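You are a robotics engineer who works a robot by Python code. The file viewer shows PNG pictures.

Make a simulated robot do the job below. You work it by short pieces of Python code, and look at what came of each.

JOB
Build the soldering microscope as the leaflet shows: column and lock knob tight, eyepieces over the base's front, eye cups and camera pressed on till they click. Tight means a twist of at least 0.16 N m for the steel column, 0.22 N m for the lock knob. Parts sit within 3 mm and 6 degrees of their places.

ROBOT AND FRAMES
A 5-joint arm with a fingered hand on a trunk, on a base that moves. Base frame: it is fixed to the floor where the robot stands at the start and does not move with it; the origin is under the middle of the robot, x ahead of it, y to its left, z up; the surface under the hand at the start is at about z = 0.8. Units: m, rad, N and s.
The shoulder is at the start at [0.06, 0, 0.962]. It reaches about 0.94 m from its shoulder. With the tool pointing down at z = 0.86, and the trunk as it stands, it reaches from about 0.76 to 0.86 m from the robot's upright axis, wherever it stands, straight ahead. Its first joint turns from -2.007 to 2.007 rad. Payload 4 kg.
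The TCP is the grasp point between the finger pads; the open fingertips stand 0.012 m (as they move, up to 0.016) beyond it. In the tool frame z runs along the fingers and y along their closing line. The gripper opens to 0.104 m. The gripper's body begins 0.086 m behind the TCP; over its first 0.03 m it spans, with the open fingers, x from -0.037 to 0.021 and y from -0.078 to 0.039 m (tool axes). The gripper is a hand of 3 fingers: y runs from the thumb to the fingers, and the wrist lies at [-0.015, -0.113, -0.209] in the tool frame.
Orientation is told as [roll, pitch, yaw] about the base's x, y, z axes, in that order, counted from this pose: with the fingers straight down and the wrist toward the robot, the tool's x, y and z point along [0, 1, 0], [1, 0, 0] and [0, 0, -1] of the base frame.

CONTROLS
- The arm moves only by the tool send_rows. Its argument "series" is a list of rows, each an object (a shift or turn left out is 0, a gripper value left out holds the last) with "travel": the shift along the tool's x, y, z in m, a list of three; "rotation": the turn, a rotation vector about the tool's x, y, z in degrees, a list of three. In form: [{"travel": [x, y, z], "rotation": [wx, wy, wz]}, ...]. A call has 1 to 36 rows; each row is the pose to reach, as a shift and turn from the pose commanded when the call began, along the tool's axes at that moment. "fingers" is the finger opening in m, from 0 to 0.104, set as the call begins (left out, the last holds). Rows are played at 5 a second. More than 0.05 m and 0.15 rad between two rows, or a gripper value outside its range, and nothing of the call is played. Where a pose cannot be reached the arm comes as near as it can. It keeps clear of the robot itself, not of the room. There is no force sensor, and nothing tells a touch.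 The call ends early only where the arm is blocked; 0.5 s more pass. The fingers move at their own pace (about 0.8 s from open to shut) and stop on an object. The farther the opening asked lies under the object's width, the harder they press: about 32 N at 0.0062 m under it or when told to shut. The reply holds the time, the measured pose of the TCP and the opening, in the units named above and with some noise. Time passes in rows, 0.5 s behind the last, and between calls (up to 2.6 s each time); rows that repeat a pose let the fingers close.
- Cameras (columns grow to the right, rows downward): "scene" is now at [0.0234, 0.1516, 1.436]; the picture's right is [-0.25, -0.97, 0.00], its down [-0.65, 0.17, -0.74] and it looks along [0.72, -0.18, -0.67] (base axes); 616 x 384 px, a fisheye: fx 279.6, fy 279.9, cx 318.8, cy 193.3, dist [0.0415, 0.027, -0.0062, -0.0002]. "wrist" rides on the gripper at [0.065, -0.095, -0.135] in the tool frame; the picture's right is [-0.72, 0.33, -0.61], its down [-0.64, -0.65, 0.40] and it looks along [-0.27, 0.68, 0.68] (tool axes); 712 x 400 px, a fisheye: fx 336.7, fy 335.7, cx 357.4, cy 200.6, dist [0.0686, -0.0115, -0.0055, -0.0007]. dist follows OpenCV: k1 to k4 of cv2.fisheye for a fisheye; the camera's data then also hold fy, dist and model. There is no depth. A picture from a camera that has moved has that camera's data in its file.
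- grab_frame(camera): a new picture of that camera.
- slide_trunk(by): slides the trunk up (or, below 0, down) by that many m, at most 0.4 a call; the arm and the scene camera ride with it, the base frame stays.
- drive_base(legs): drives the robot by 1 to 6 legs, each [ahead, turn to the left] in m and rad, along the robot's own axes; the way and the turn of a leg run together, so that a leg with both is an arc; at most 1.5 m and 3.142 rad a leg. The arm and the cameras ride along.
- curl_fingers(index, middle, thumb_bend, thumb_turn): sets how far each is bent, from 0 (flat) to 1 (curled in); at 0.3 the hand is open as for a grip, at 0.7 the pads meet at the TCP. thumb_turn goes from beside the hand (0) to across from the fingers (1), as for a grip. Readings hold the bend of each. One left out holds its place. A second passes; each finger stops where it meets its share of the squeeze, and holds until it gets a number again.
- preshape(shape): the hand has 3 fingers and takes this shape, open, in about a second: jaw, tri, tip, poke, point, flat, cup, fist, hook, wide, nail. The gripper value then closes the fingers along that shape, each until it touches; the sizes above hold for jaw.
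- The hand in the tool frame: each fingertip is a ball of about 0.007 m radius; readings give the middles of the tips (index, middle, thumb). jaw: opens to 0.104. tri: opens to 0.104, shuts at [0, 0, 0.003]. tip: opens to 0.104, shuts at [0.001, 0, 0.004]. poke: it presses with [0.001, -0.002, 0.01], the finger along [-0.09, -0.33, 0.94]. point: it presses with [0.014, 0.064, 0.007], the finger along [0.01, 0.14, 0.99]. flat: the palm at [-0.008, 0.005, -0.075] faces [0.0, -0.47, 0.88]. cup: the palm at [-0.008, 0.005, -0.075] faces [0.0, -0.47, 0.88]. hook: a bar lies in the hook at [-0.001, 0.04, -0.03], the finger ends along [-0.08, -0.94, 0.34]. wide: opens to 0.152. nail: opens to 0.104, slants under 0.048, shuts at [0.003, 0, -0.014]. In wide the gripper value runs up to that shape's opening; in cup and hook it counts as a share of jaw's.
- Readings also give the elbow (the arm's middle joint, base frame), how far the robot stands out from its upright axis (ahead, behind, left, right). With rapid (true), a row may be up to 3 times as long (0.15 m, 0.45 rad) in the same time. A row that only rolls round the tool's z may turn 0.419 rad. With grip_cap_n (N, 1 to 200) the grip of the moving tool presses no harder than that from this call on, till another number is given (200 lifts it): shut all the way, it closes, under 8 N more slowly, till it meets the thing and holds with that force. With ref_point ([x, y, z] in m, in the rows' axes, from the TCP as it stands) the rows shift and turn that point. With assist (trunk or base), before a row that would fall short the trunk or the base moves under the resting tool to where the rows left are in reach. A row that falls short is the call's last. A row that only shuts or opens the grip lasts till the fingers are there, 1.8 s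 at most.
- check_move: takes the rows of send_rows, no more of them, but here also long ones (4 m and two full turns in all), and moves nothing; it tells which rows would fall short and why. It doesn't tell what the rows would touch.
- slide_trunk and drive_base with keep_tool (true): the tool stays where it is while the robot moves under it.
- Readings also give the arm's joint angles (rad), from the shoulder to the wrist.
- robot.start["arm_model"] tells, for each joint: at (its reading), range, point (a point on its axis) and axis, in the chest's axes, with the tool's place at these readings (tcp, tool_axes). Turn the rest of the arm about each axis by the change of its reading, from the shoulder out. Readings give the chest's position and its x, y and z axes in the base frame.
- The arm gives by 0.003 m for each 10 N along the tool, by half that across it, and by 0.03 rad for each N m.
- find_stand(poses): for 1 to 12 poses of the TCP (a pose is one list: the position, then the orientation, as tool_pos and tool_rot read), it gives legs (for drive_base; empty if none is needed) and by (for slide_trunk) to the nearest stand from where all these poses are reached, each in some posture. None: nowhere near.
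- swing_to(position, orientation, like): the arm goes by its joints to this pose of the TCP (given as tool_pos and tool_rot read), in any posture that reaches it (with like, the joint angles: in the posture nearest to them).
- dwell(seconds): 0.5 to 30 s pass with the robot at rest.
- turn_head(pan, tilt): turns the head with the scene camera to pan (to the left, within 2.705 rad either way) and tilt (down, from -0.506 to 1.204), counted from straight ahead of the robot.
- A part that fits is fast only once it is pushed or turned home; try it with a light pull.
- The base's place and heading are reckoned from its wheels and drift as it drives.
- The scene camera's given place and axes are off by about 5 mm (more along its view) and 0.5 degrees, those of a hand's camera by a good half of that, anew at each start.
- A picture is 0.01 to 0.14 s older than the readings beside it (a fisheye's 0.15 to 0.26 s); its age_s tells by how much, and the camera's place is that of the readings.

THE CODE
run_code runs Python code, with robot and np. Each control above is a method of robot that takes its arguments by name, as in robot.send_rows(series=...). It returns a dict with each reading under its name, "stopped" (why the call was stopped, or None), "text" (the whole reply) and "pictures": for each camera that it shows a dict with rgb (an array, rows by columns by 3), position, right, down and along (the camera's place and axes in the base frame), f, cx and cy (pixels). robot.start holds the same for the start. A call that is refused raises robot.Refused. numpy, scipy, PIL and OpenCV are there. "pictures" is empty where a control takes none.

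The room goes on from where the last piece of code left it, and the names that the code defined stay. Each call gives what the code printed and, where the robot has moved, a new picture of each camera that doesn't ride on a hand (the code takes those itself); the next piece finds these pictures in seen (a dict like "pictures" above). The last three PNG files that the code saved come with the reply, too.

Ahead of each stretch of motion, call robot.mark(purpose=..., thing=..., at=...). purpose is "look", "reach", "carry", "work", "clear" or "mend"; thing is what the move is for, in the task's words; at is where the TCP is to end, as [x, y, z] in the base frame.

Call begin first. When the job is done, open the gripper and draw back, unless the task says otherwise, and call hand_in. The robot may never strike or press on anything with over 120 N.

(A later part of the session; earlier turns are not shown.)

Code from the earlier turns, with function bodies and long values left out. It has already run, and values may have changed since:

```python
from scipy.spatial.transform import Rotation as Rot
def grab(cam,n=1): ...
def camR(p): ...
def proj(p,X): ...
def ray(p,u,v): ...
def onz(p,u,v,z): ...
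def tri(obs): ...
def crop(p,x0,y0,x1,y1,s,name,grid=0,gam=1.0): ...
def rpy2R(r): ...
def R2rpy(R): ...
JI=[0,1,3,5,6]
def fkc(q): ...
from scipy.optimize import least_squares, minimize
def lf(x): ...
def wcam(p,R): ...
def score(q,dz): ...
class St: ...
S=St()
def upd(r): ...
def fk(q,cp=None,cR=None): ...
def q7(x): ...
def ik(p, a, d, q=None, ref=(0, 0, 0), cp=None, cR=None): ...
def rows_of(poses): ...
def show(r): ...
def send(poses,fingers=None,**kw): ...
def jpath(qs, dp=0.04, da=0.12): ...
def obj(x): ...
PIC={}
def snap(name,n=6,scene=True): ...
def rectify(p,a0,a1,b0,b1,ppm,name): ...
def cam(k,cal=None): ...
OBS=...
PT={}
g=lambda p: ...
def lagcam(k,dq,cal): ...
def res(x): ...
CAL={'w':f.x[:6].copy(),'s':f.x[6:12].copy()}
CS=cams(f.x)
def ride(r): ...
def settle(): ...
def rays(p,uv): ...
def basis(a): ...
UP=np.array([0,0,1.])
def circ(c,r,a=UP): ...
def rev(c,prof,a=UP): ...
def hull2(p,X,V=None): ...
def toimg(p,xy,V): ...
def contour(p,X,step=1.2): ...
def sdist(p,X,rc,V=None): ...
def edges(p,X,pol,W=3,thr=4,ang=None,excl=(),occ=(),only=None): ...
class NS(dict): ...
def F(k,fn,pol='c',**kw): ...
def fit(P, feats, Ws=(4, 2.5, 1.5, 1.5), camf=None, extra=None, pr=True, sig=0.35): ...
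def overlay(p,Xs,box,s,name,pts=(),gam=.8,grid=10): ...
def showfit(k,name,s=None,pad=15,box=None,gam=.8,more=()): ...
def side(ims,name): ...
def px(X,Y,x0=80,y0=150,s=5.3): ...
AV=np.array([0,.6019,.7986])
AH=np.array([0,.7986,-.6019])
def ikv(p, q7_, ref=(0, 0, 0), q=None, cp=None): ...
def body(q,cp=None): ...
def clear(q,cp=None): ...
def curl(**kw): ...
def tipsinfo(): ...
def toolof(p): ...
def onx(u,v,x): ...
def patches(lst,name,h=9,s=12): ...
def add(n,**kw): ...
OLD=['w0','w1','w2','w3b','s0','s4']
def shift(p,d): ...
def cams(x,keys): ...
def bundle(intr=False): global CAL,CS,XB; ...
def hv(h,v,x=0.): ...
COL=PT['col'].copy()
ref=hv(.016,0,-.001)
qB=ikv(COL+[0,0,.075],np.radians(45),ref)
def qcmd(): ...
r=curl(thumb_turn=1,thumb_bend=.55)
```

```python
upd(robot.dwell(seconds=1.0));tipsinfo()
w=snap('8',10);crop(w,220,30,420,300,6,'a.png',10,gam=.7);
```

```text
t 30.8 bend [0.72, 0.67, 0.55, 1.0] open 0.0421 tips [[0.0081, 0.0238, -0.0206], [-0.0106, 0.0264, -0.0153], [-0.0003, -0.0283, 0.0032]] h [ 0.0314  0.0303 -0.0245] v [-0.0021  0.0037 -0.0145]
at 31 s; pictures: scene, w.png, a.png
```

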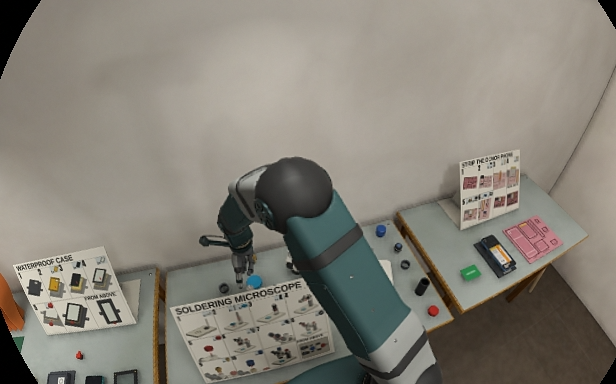

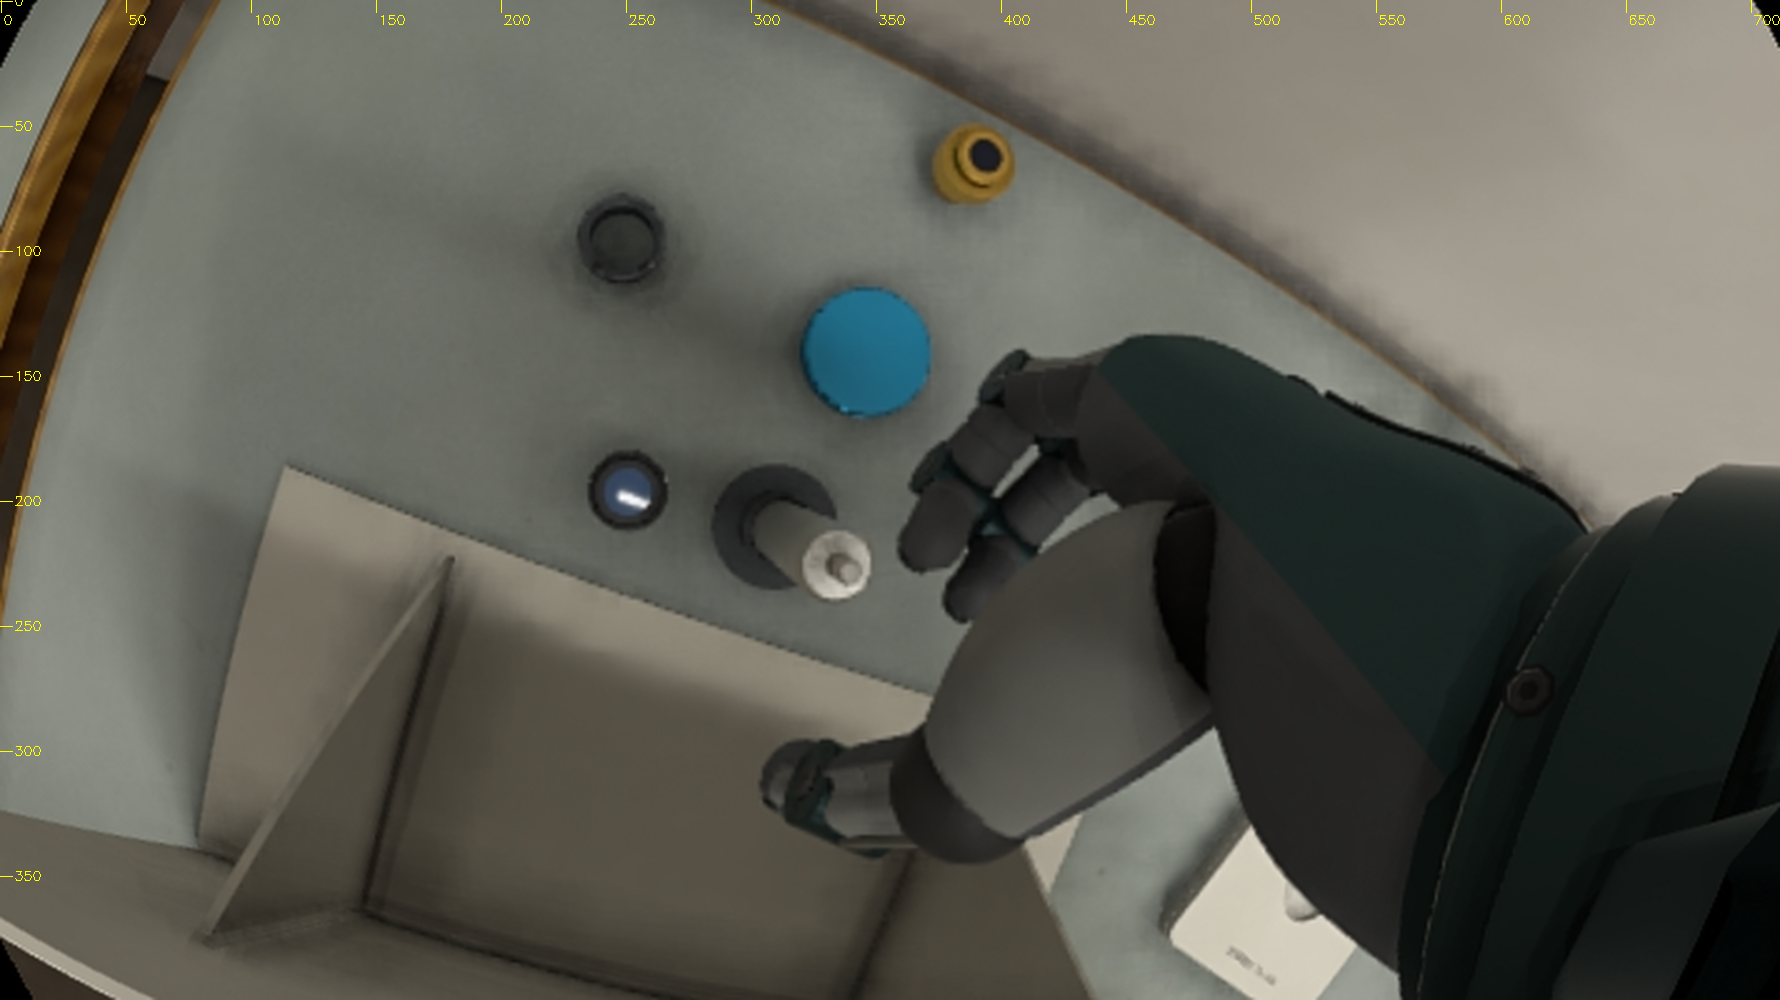

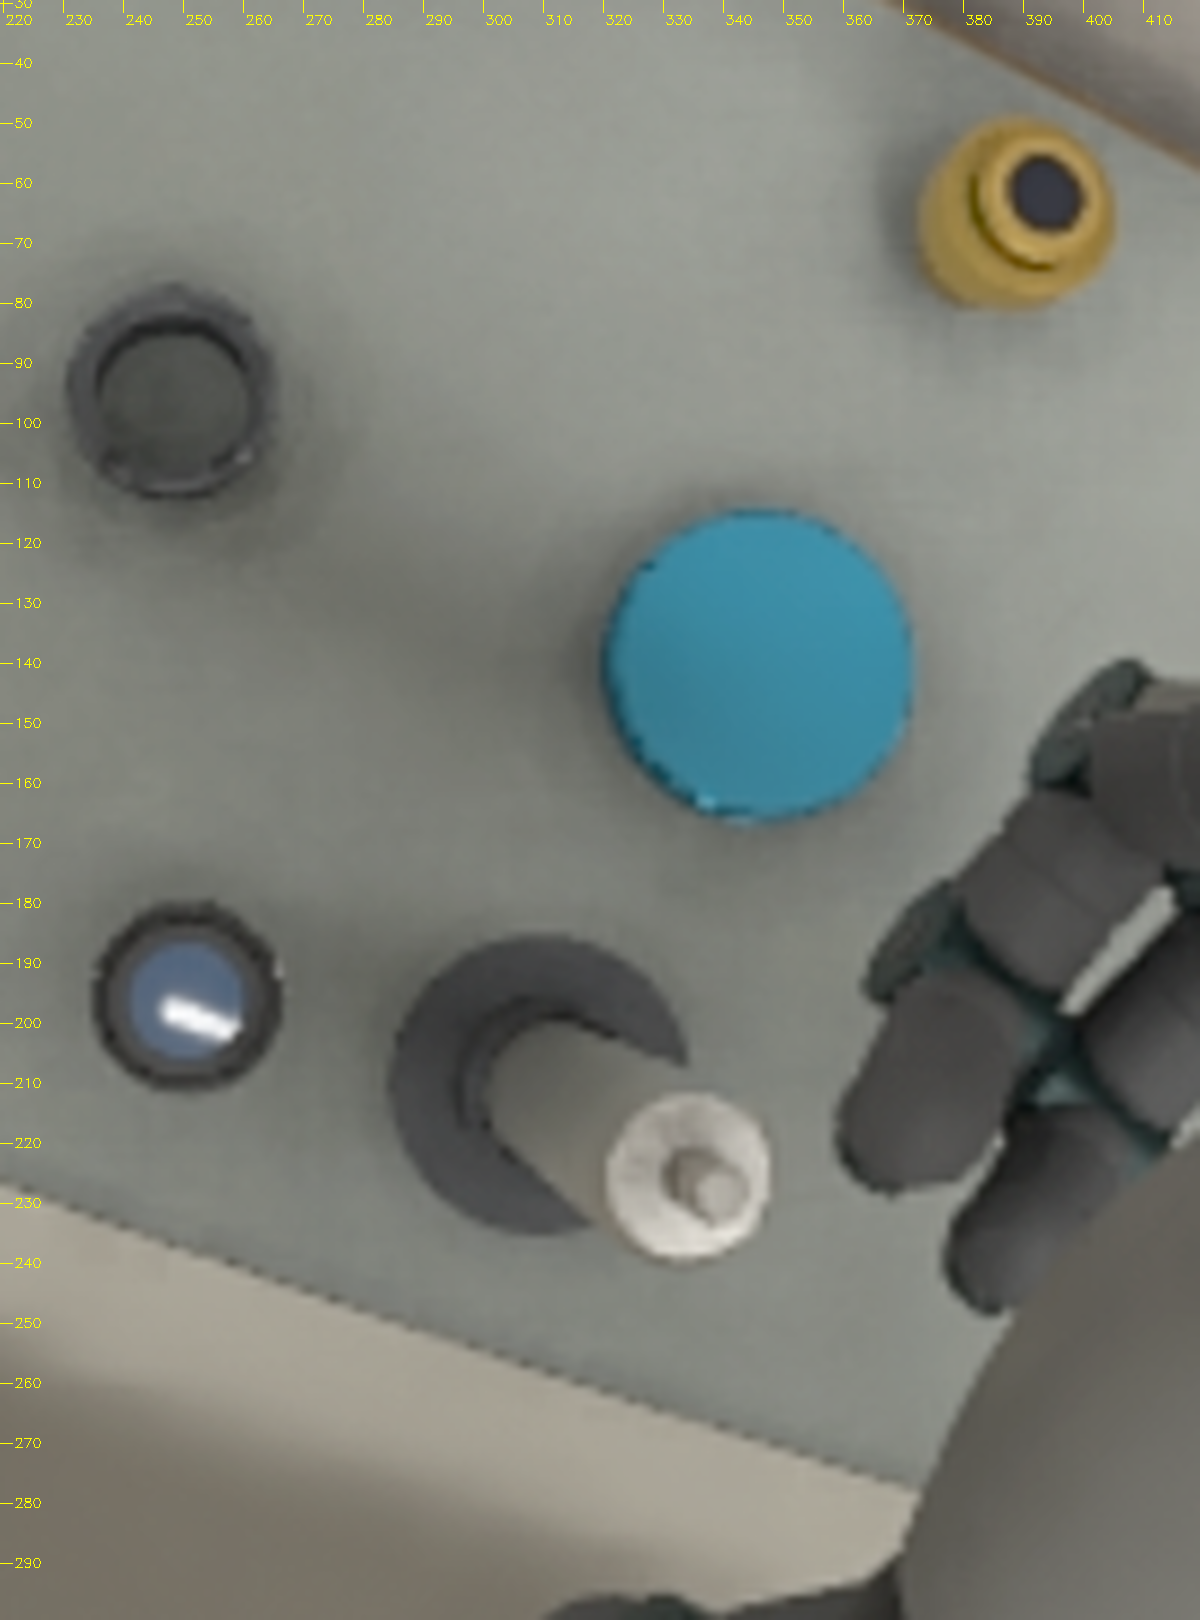

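```python
def centre(k,X,r,pol,a=UP,**kw):
    # picture place of a circle's middle, from its fitted outline
    X=np.array(X,float);c=cam(k);u_,v_,_=basis(a)
    u=fit(dict(a=(0,.02),b=(0,.02),r=(r,.003)),[F(k,lambda u:circ(X+u.a*u_+u.b*v_,u.r,a),pol,**kw)],pr=False)
    print(k,'r',round(u.r,5),'n',len(fit.last[1][0][0]),'d',round(u.a,4),round(u.b,4));return tuple(proj(c,X+u.a*u_+u.b*v_)[0])
for n,r_,pol in [('col',.0106,'b'),('plate',.028,[-1,.3,1]),('brass',.0075,'d'),('ep2',.0095,[-.3,0,1])]:
    for k in('w5','w6','w8'):
        uv=centre(k,PT[n],r_,pol);print(n,np.round(uv,2),OBS[n].get(k));OBS[n][k]=uv
add('standL',w6=(128,230.7),w8=(114,186));add('standR',w6=None) if 0 else None
bundle()
```

```text
w5 r 0.0105 n 32 d -0.0004 0.0003
col [ 19.64 262.21] (19.5, 262.1)
w6 r 0.01063 n 52 d 0.0001 0.0001
col [291.43 244.37] (291.3, 244.3)
w8 r 0.01053 n 71 d 0.001 0.0007
col [334.45 225.54] None
w5 r 0.02841 n 69 d -0.0002 0.0004
plate [ 49.86 275.85] (49.8, 275.7)
w6 r 0.02853 n 108 d 0.0001 0.0005
plate [303.49 168.06] (303, 167.9)
w8 r 0.02864 n 133 d 0.001 0.0009
plate [347.1  140.25] None
w5 r 0.00743 n 18 d -0.0002 -0.0003
brass [100.89 286.91] (100.8, 286.9)
w6 r 0.00757 n 29 d -0.0 0.0003
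brass [331.15  99.16] (331.1, 99.1)
w8 r 0.0077 n 34 d 0.001 0.0006
brass [393.79  61.9 ] None
w5 r 0.00921 n 24 d -0.0002 -0.0
ep2 [ 12.32 221.59] (12.2, 221.6)
w6 r 0.00907 n 37 d 0.0003 0.0001
ep2 [232.67 225.97] (232.6, 225.7)
w8 r 0.00899 n 49 d 0.0014 0.0007
ep2 [250.57 196.31] None
cost 42.507341447709074 w [ 0.0039 -0.0025 -0.0075  0.0003 -0.0015 -0.0029] [0.0015 0.0012 0.0014 0.0014 0.0012 0.0014] 
s [-0.     -0.0001 -0.0044 -0.0087  0.001  -0.003 ] [0.0021 0.0024 0.0015 0.0019 0.002  0.0015] 
 [ 0.0442  0.0134  0.0008 -0.0002  0.0011  0.0014  0.0062 -0.0133 -0.0021 -0.0006  0.0034  0.0026  0.7608  0.0028 -0.0037 -0.0005  0.      0.     -0.    ] 0.0027539346015485835
collar [ 0.9168 -0.0078  0.8083] [ 0.1 -0.1 -0.2  0.  -0.2  0.1  0.2 -0.   0.1 -0.3]
lug [ 0.9197 -0.0394  0.7798] [ 0.1 -0.1 -0.1  0. ]
ring [0.906  0.097  0.7809] [-0.  -0.  -0.1  0.2 -0.1  0.1 -0.1 -0.1 -0.1 -0.5]
rodtop [ 0.7996 -0.0332  0.8788] [-0.2  0.6  0.5 -0.2 -0.3 -0.1]
studtop [ 0.7644 -0.0232  0.8046] [-0.1  0.1  0.1 -0.1]
recess [0.6644 0.0057 0.7799] [-0.1  0.   0.1 -0.1 -0.   0.2  0.2 -0.2  0.3 -0.1]
spotA [0.8246 0.0636 0.7609] [ 0.1  0.1 -0.  -0.1]
spotB [0.7923 0.1508 0.7608] [-0.1  0.2  0.3 -0.1]
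screw [ 0.9784 -0.1949  0.7609] [ 0.  -0.  -0.1 -0.1  0.1  0.2  0.1  0.1]
ep1 [ 0.8308 -0.1698  0.8051] [ 0.  -0.3 -0.2  0.2  0.1  0.2  0.1 -0.1  0.1  0.1]
tube [ 0.6355 -0.1803  0.8363] [-0.1  0.3  0.8 -0.5  0.2  0.1 -0.5  0.4 -0.3 -0.1]
knob [ 0.5424 -0.1912  0.7783] [-0.   0.  -0.  -0.1  0.2  0.1 -0.   0.   0.  -0.2 -0.   0. ]
camtop [ 0.9362 -0.1378  0.7978] [ 0.  -0.1  0.   0.1 -0.1 -0.1 -0.   0.3 -0.2 -0. ]
TR [0.6555 0.1944 1.0282] [-0.4  1.5 -0.8  0.   0.8 -1.3  0.6 -0.3 -0.4 -0.9]
BR [0.5097 0.1829 0.7589] [ 0.2 -0.1 -0.  -0.1]
TL [0.6263 0.6134 1.027 ] [-0.5 -0.   0.   0.1 -1.3  1.  -0.5 -0.1  0.  -0.3 -0.5  0.1]
BL [0.4765 0.6014 0.7678] [-0.5 -0.3 -0.2  0.1]
tubeL [0.8027 0.2171 0.8719] [ 0.1 -0.1 -0.2  0.1]
tubeR [0.8596 0.1867 0.8679] [ 0.   0.  -0.1  0.  -0.1 -0.3]
spotC [0.7966 0.3226 0.7606] [ 0.2 -0.1  0.1  0.1]
screwL [0.9048 0.8235 0.7998] [ 0.  -0.1  0.   0.  -0.  -0.4  0.2  0.3]
tblBL [0.9387 0.7779 0.7527] [-0.3  0.2 -0.2 -0.2]
photo [0.8549 0.251  0.8787] [-0.1 -0.1  0.   0.   0.1 -0.5]
brass [0.9175 0.4045 0.8014] [-0.1  0.   0.   0.1  0.2 -0.   0.   0.2  0.1  0.2 -0.  -0.2]
plate [0.8212 0.4068 0.7726] [-0.1 -0.   0.1  0.1 -0.2  0.3  0.  -0.2]
ep2 [0.7233 0.4749 0.8078] [-0.1  0.   0.1  0.4 -0.1 -0.3]
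col [0.7339 0.4093 0.8846] [ 0.   0.   0.2  0.3 -0.1 -0.2]
standL [0.6649 0.62   0.7536] [-0.1  0.   0.1 -0. ]
at 31 s; pictures: none, as the robot has not moved
```

```python
def sph(c,r=.007):
    g=np.array([[np.cos(a)*np.cos(b),np.sin(a)*np.cos(b),np.sin(b)] for a in np.linspace(0,6.28,24) for b in np.linspace(-1.5,1.5,13)]);return np.array(c)+r*g
ims=[]
for k,T,box in [('w8',[[0.0081,0.0238,-0.0206],[-0.0106,0.0264,-0.0153],[-0.0003,-0.0283,0.0032]],(295,185,410,335)),('w5',[[0.0059,0.0577,0.003],[-0.0108,0.0595,0.0043],[0.0001,-0.0589,0.0022]],(345,165,420,235)),('w7',[[0.0081,0.035,-0.0143],[-0.0114,0.0401,-0.0073]],(345,165,420,235))]:
    p,R=toolof(PIC[k]);Xs=[sph(p+R@t) for t in T]
    a=overlay(cam(k),Xs,box,7,None,gam=.6);b=overlay(PIC[k],Xs,box,7,None,gam=.6);ims.append((a,b))
side([ims[0][0],ims[0][1]],'a.png');side([ims[1][0],ims[1][1],ims[2][0]],'b.png')
```

```text
at 31 s; pictures: a.png, b.png
```

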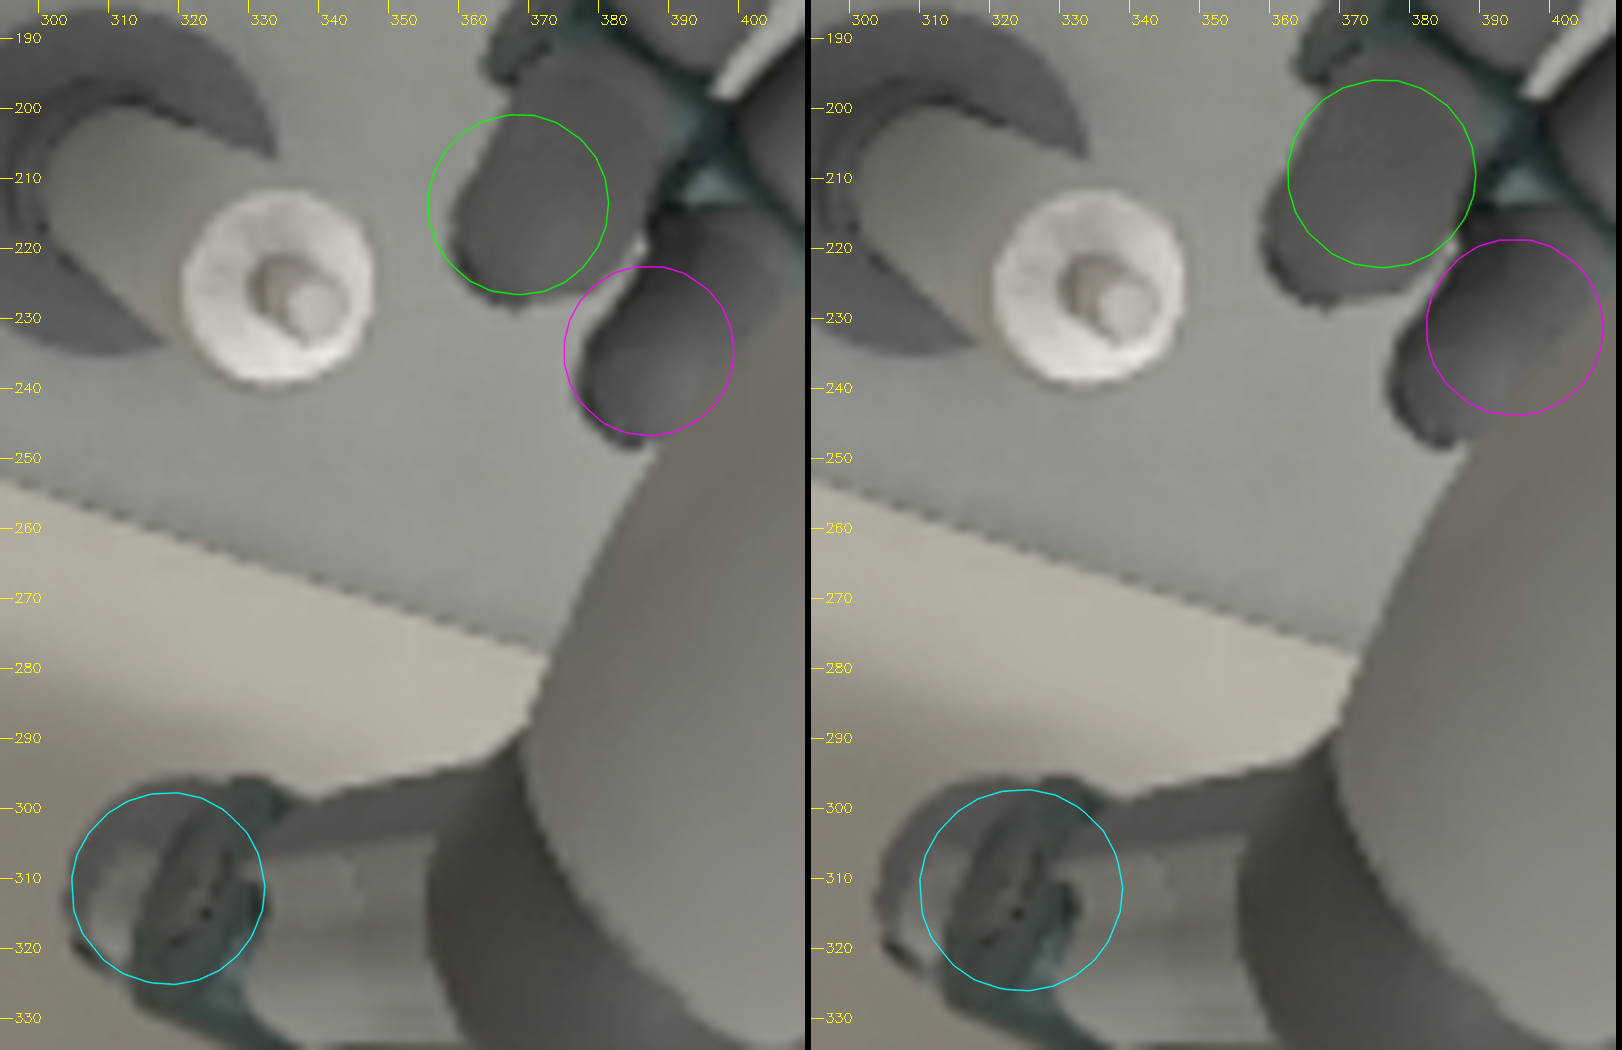

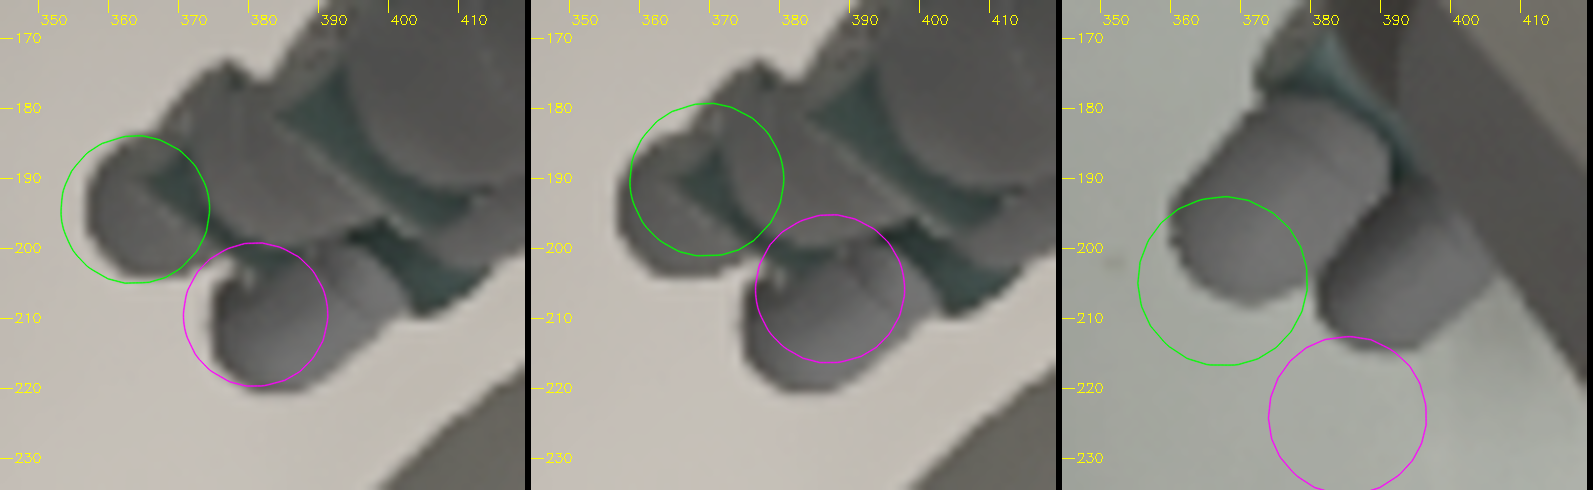

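```python
TIPOBS=[([0.0059,0.0577,0.003],(366.3,194.4)),([-0.0108,0.0595,0.0043],(384.3,210.3)),([0.0081,0.0238,-0.0206],(371.5,214.3)),([-0.0003,-0.0283,0.0032],(319.5,310.8))]
def tcam(c):
    p=wcam(np.zeros(3),np.eye(3));M=camR(p);M2=M@Rot.from_rotvec(c[3:]).as_matrix();p.update(position=p['position']+M@c[:3],right=M2[:,0],down=M2[:,1],along=M2[:,2]);return p
def bundle(intr=False,quiet=False):
    global CAL,CS,XB
    names=list(OBS);keys=sorted({k for n in names for k in OBS[n]});X0=np.array([tri([(cam(k),*uv) for k,uv in OBS[n].items()])[0] for n in names])
    idx={k:[i for i,n in enumerate(names) if k in OBS[n]] for k in keys};UV={k:np.array([OBS[names[i]][k] for i in idx[k]]) for k in keys}
    wt={k:np.array([1. if names[i] in('TL','TR','BL','BR','tblBL','rodtop','standL') else (.2 if k[0]=='w' and k not in OLD else .3) for i in idx[k]])[:,None] for k in keys}
    flat=[i for i,n in enumerate(names) if n.startswith('spot') or n=='screw'];TP=np.array([t[0] for t in TIPOBS]);TU=np.array([t[1] for t in TIPOBS])
    def res(x):
        X=x[31:].reshape(-1,3);cs=cams(x,keys);tc=tcam(x[:6])
        if intr:
            for c in [cs[k] for k in keys if k[0]=='w']+[tc]: c['f']*=1+x[28];c['fy']*=1+x[28];c['cx']+=x[29]*337;c['cy']+=x[30]*337
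        return np.r_[np.concatenate([((proj(cs[k],X[idx[k]])-UV[k])/wt[k]).ravel() for k in keys]),((proj(tc,TP)-TU)/1.2).ravel(),(X[flat,2]-x[24])/.0007,x[:3]/[.003,.003,.005],x[3:6]/.005,x[6:9]/.005,x[9:12]/.009,x[14:24]/.01,x[25:28]/.01,x[28:31]/.005]
    f=least_squares(res,np.r_[CAL['w'],CAL['s'],.04,.03,np.zeros(10),.76,np.zeros(6),X0.ravel()],loss='soft_l1',x_scale=.001)
    sd=np.sqrt(np.diag(np.linalg.inv(f.jac.T@f.jac)));print('cost',f.cost,'w',f.x[:6],sd[:6],'\ns',f.x[6:12],sd[6:12],'\nzt',f.x[24],sd[24],f.x[25:31],'tips',(proj(tcam(f.x[:6]),TP)-TU).round(1).ravel())
    if intr: return
    CAL={'w':f.x[:6].copy(),'s':f.x[6:12].copy()};CS=cams(f.x,keys);XB=f.x
    for n in names:
        X=f.x[31:].reshape(-1,3)[names.index(n)];PT[n]=X
        if not quiet:print(n,X,np.array([proj(CS[k],X)[0]-uv for k,uv in OBS[n].items()]).round(1).ravel())
bundle(True);bundle();ZT=XB[24]
c=PT['col']
P=dict(x=(c[0],.005),y=(c[1],.005),z=(c[2],.005),r=(.0106,.001),hz=(.78,.02),hr=(.0265,.005),sz=(c[2]+.014,.01),sr=(.0035,.001),hx=(c[0],.005),hy=(c[1],.005))
colb=lambda u:rev([u.x,u.y,0],[(u.z,u.r),(.78,u.r)])
ft=[F(k,lambda u:circ([u.x,u.y,u.z],u.r),'b') for k in('w5','w6','w8')]+[F(k,lambda u:rev([u.hx,u.hy,0],[(ZT,u.hr),(u.hz,u.hr)]),'d',occ=[colb]) for k in('w6','w8')]
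u=fit(P,ft);print('stud top',[onz(cam('w8'),339.3,228.6,z) for z in(.893,.897,.901)])
side([showfit('w6',None,9,more=[colb(u)]),showfit('w8',None,9,more=[colb(u)])],'a.png')
```

```text
cost 32.90706083445755 w [ 0.0025 -0.003  -0.0079 -0.0004 -0.0018 -0.0029] [0.0006 0.0005 0.0013 0.0028 0.0027 0.001 ] 
s [ 0.0001 -0.     -0.0037 -0.0088  0.0004 -0.0037] [0.0022 0.0022 0.0014 0.002  0.002  0.0013] 
zt 0.7596474731162751 0.0014883494128942333 [ 0.0027 -0.0039  0.      0.     -0.0023  0.0005] tips [-0.3  0.6 -1.2 -0.4 -0.4  0.1  1.8  1.1]
cost 33.19184222921146 w [ 0.0027 -0.003  -0.0077  0.0002 -0.     -0.003 ] [0.0005 0.0004 0.0007 0.0012 0.001  0.0008] 
s [-0.0001  0.0001 -0.0035 -0.0088  0.0006 -0.0036] [0.002  0.0022 0.0013 0.0019 0.0019 0.0012] 
zt 0.7595378980736661 0.0014402350680945068 [ 0.0026 -0.0038 -0.0004 -0.     -0.      0.    ] tips [-1.1  0.8 -2.  -0.2 -1.3  0.3  0.9  1.4]
collar [ 0.9176 -0.0073  0.807 ] [ 0.1 -0.1 -0.1  0.1 -0.2  0.2  0.1  0.   0.  -0.3]
lug [ 0.9209 -0.039   0.7781] [ 0.1 -0.1 -0.1  0. ]
ring [0.9064 0.0975 0.7799] [ 0.  -0.1 -0.1  0.1 -0.   0.1 -0.1  0.  -0.1 -0.5]
rodtop [ 0.8008 -0.0327  0.877 ] [-0.3  0.7  0.8 -0.3 -0.4 -0. ]
studtop [ 0.7658 -0.0229  0.8022] [-0.1  0.2  0.2 -0.1]
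recess [0.6655 0.0061 0.7778] [-0.1 -0.1  0.   0.  -0.   0.3  0.  -0.1  0.2 -0. ]
spotA [0.8253 0.0641 0.7596] [ 0.1  0.  -0.1 -0.1]
spotB [0.7928 0.1511 0.7596] [-0.1  0.1  0.1 -0.1]
screw [ 0.9796 -0.1945  0.7597] [ 0.   0.  -0.1 -0.1  0.1  0.2  0.1  0. ]
ep1 [ 0.8314 -0.1693  0.8045] [ 0.  -0.3 -0.2  0.2  0.1  0.2  0.1 -0.1  0.1  0. ]
tube [ 0.6359 -0.1798  0.8359] [-0.1  0.2  0.5 -0.4  0.1  0.1 -0.5  0.5 -0.4 -0.1]
knob [ 0.5428 -0.1908  0.7787] [-0.  -0.  -0.1  0.1  0.3 -0.2 -0.1 -0.1  0.1 -0.3 -0.  -0.1]
camtop [ 0.9369 -0.1373  0.797 ] [ 0.  -0.   0.1  0.1 -0.1 -0.1 -0.   0.4 -0.2 -0. ]
TR [0.6548 0.1945 1.0275] [-0.3  0.9 -0.7  0.1  0.7 -1.1  0.8  0.  -0.3 -0.7]
BR [0.5089 0.1834 0.7593] [ 0.1 -0.1 -0.  -0. ]
TL [0.6263 0.6145 1.0262] [-0.7  0.   0.1  0.2 -1.   0.7 -0.3 -0.1 -0.3 -0.2 -0.6  0.1]
BL [0.4759 0.6012 0.7679] [-0.5 -0.3 -0.2  0.1]
tubeL [0.8024 0.217  0.8714] [ 0.  -0.1 -0.1  0. ]
tubeR [0.8594 0.1869 0.8671] [ 0.   0.1 -0.  -0.  -0.  -0.2]
spotC [0.7969 0.3229 0.7593] [ 0.2 -0.  -0.   0.1]
screwL [0.905  0.824  0.7994] [ 0.  -0.1  0.   0.  -0.1 -0.4  0.1  0.1]
tblBL [0.9387 0.7781 0.7529] [-0.3  0.2 -0.2 -0.2]
photo [0.8554 0.2512 0.8769] [-0.  -0.   0.   0.   0.1 -0.4]
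brass [0.9185 0.405  0.7995] [-0.   0.1  0.   0.   0.2 -0.2  0.1  0.2  0.2  0.2 -0.1 -0.1]
plate [0.8216 0.4074 0.7713] [-0.1 -0.   0.1  0.1 -0.2  0.4  0.  -0.1]
ep2 [0.7234 0.4757 0.8065] [-0.1 -0.1  0.1  0.4  0.  -0.4]
col [0.7339 0.4099 0.8833] [ 0.  -0.   0.2  0.3 -0.1 -0.2]
standL [0.6651 0.6207 0.7532] [-0.1  0.1  0.1 -0. ]
x=0.7339(0.1)  y=0.4099(0.1)  z=0.8832(0.6)  r=0.0106(0.1)  hz=0.7629(1.7)  hr=0.0281(0.2)  sz=0.8973(10.0)  sr=0.0035(1.0)  hx=0.7336(0.1)  hy=0.4097(0.2)
  fit: w5:32/0.09 w6:52/0.26 w8:72/0.18 w6:84/0.28 w8:106/0.15
stud top [array([0.7336, 0.4081, 0.893 ]), array([0.7337, 0.4093, 0.897 ]), array([0.7338, 0.4105, 0.901 ])]
at 31 s; pictures: a.png
```

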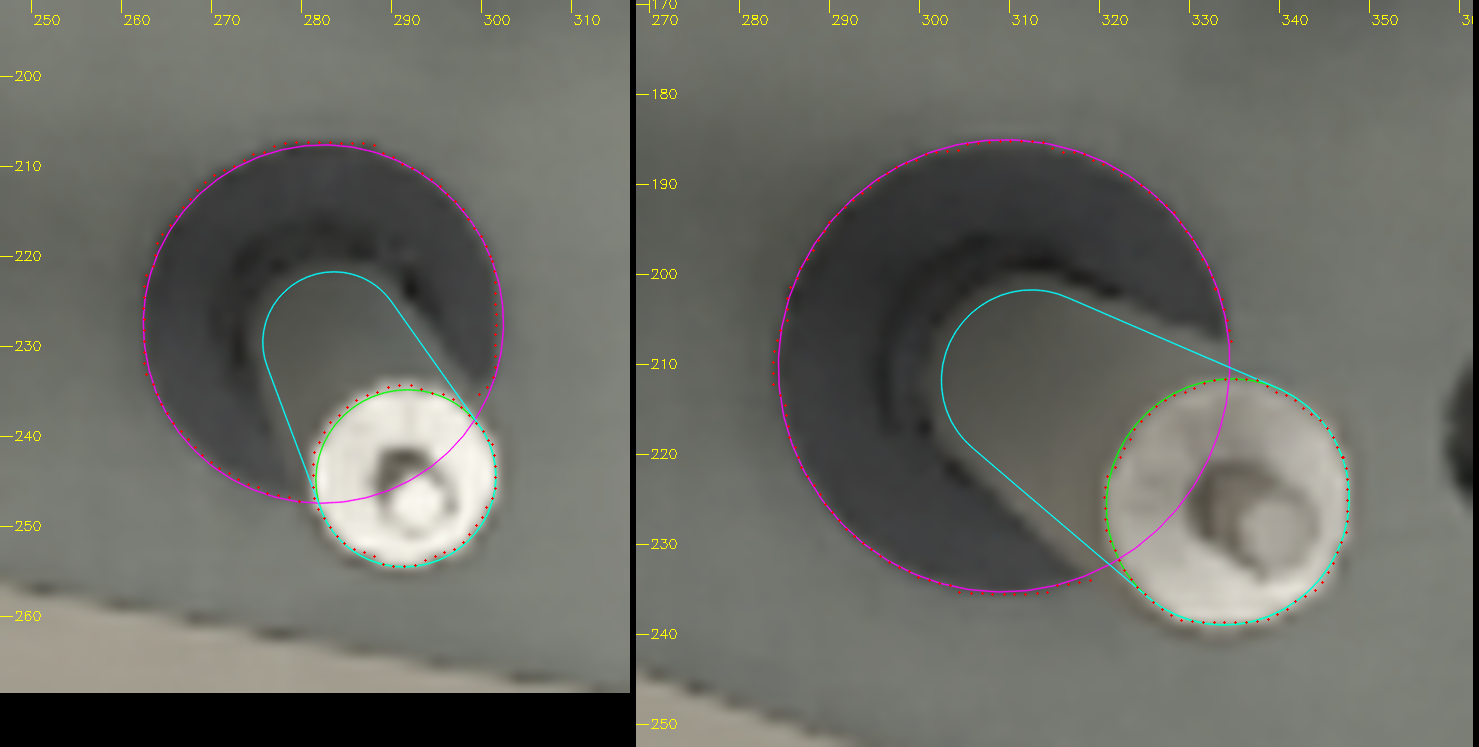

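```python
def actual(): return toolof(robot.grab_frame(camera='wrist')['pictures']['wrist'])
def offs():
    p,R=actual();return p-S.Cp,Rot.from_matrix(R@S.CR.T).as_rotvec()
def line(a,b,step,ease=True):
    a=np.array(a,float);b=np.array(b,float);n=max(1,int(np.ceil(np.linalg.norm(b-a)/step)));s=np.arange(1,n+1)/n
    return [a+(b-a)*x for x in s]
def vposes(pts,q7s,ref):
    q=S.q.copy();out=[]
    for p,r in zip(pts,np.broadcast_to(q7s,len(pts))): q=ikv(p,r,ref,q);out.append(fk(q))
    return out
def where(ref):
    p,R=actual();X=p+R@ref;print('ref at',X,'roll axis',R@AV);return X
E,_=offs();print('offset',E*1000,np.degrees(_))
COL=np.array([.7339,.4099,.8832]);refC=hv(.0138,0,-.0003)
hd=S.CR@AH   # toward the fingers
g=COL-[0,0,.0085]
pts=[g+hd*.003+[0,0,dz] for dz in(.07,.05,.033,.02,.01,.003)]+[g+hd*.002,g+hd*.0007]
send(vposes([p-E for p in pts],np.radians(45),refC));settle();X=where(refC);print('vs wanted',(X-g)*1000,'along h',(X-g)@hd*1000)
w=snap('9',8);p,R=toolof(w);overlay(cam('w9'),[rev(COL,[(0,.0106)]),rev(COL,[(-.002,.0125),(-.1,.0125)])]+[sph(p+R@t) for t in S.r['fingertips']],(280,170,420,340),7,'a.png',gam=.7);
```

```text
offset [-1.5329 -0.1258  1.5272] [ 0.0904 -0.0189 -0.0848]
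t 32.7 stop None pos [0.7214, 0.4147, 0.8743] rpy [0.003, 0.642, -0.275] open 0.0423 bend [0.72, 0.67, 0.55, 1.0] q [-0.506, 0.89, 0.0, 1.703, 0.0, 0.545, 0.794] chest [0.2527, 0.1412, 1.2091] xyh [0.2531, 0.1411, 0.014]
  err mm [-1.5  0.9  1.1] deg [ 0.08 -0.25 -0.23]
ref at [0.7337 0.4101 0.8753] roll axis [ 0.0002  0.0011 -1.0001]
vs wanted [-0.2466  0.2265  0.577 ] along h -0.2972845475000511
at 33 s; pictures: scene, w.png, a.png
```

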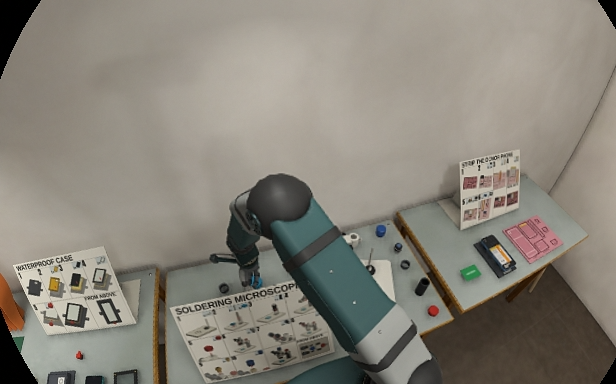

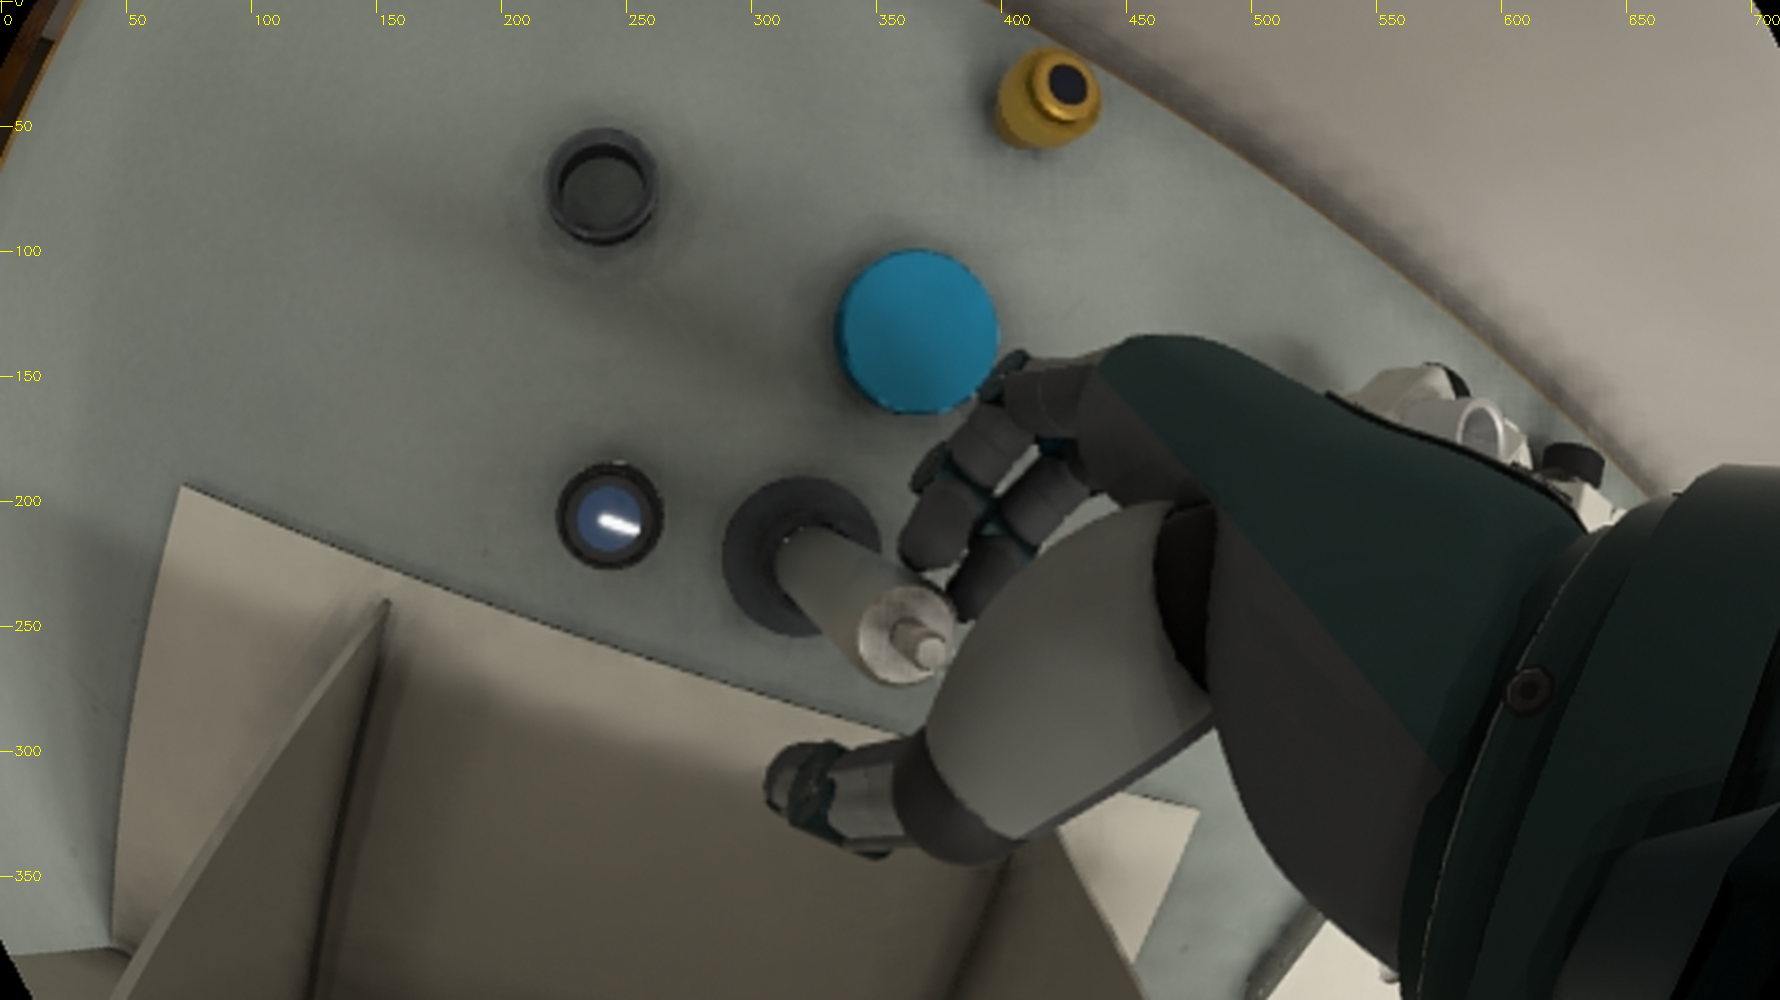

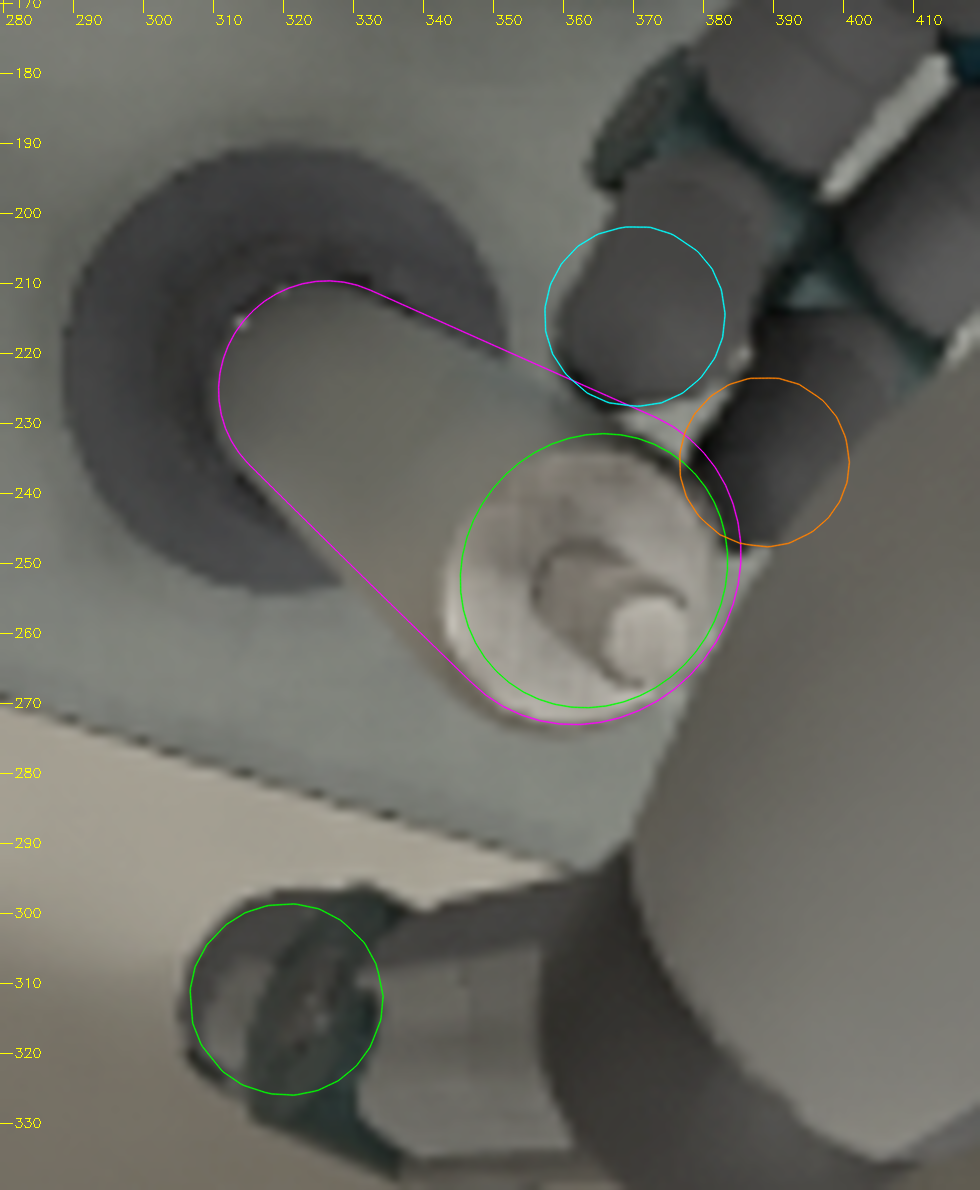

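```python
for n,r_,pol in [('col',.0106,'b'),('plate',.0285,[-1,.3,1]),('brass',.0075,'d'),('ep2',.009,[-.3,0,1])]:
    uv=centre('w9',PT[n],r_,pol);print(n,np.round(uv,2))
    if n!='col':OBS[n]['w9']=uv
print(hd,S.r['fingertips'])
u=fit(dict(x=(COL[0],.005),y=(COL[1],.005),z=(COL[2],.003),r=(.0125,.001),bx=(.7336,.003),by=(.4097,.003)),
 [F('w9',lambda u:circ([u.x,u.y,u.z],.0106),'b',ang=(60,330)),F('w9',lambda u:np.vstack([circ([u.x,u.y,u.z-.002],u.r),circ([u.bx,u.by,.785],u.r)]),'c',ang=[(115,150),(280,300)],excl=[[(352,200),(400,200),(400,240),(352,240)]],thr=2)])
showfit('w9','a.png',10);
```

```text
w9 r 0.01054 n 91 d 0.0015 -0.0008
col [362.29 253.43]
w9 r 0.02903 n 166 d 0.0004 0.0003
plate [368.13 132.42]
w9 r 0.00782 n 40 d -0.0005 0.0005
brass [426.79  33.38]
w9 r 0.00903 n 66 d 0.0008 -0.0002
ep2 [243.19 207.18]
[ 0.9652 -0.2616 -0.    ] [[0.0081, 0.0238, -0.0206], [-0.0106, 0.0264, -0.0153], [-0.0003, -0.0283, 0.0032]]
x=0.7323(0.1)  y=0.4104(0.3)  z=0.8827(0.7)  r=0.0125(0.1)  bx=0.7332(0.2)  by=0.4109(0.6)
  fit: w9:70/0.15 w9:69/0.12
at 33 s; pictures: a.png
```

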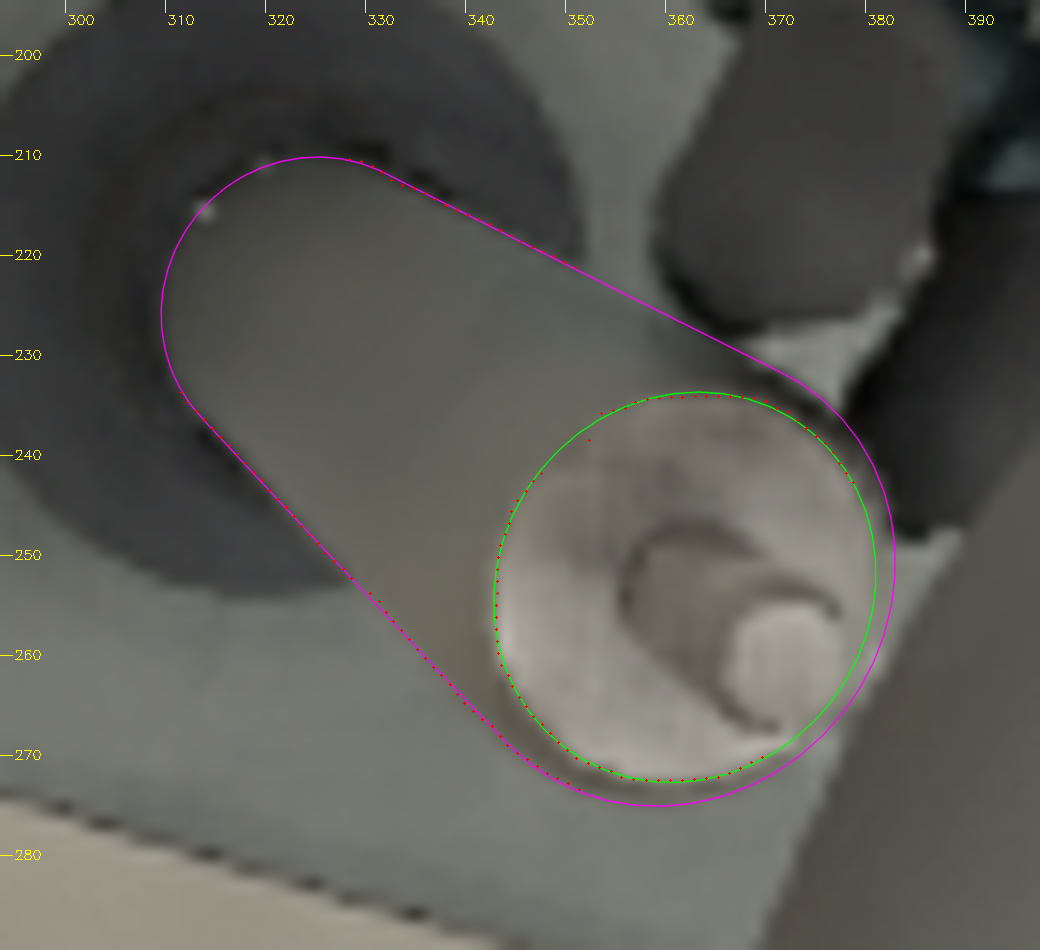

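```python
curl(thumb_bend=.9);upd(robot.dwell(seconds=1.0));tipsinfo()
w=snap('10',8);p,R=toolof(w);overlay(cam('w10'),[rev(COL,[(0,.0106)]),rev(COL,[(-.002,.0125),(-.1,.0125)])]+[sph(p+R@t) for t in S.r['fingertips']],(280,170,420,340),7,'a.png',gam=.7);where(refC);
```

```text
t 34.5 None bend [0.69, 0.63, 0.67, 1.0] open 0.0216 tips [[0.0086, 0.0295, -0.023], [-0.0109, 0.0303, -0.016], [0.0028, -0.0003, -0.0022]] h [0.0374 0.0338 0.0011] v [-0.0006  0.0055 -0.0019]
t 35.5 bend [0.69, 0.63, 0.67, 1.0] open 0.0216 tips [[0.0086, 0.0295, -0.023], [-0.0109, 0.0303, -0.016], [0.0028, -0.0003, -0.0022]] h [0.0374 0.0338 0.0011] v [-0.0006  0.0055 -0.0019]
ref at [0.7342 0.41   0.8759] roll axis [ 0.0068  0.0055 -1.    ]
at 35 s; pictures: scene, w.png, a.png
```

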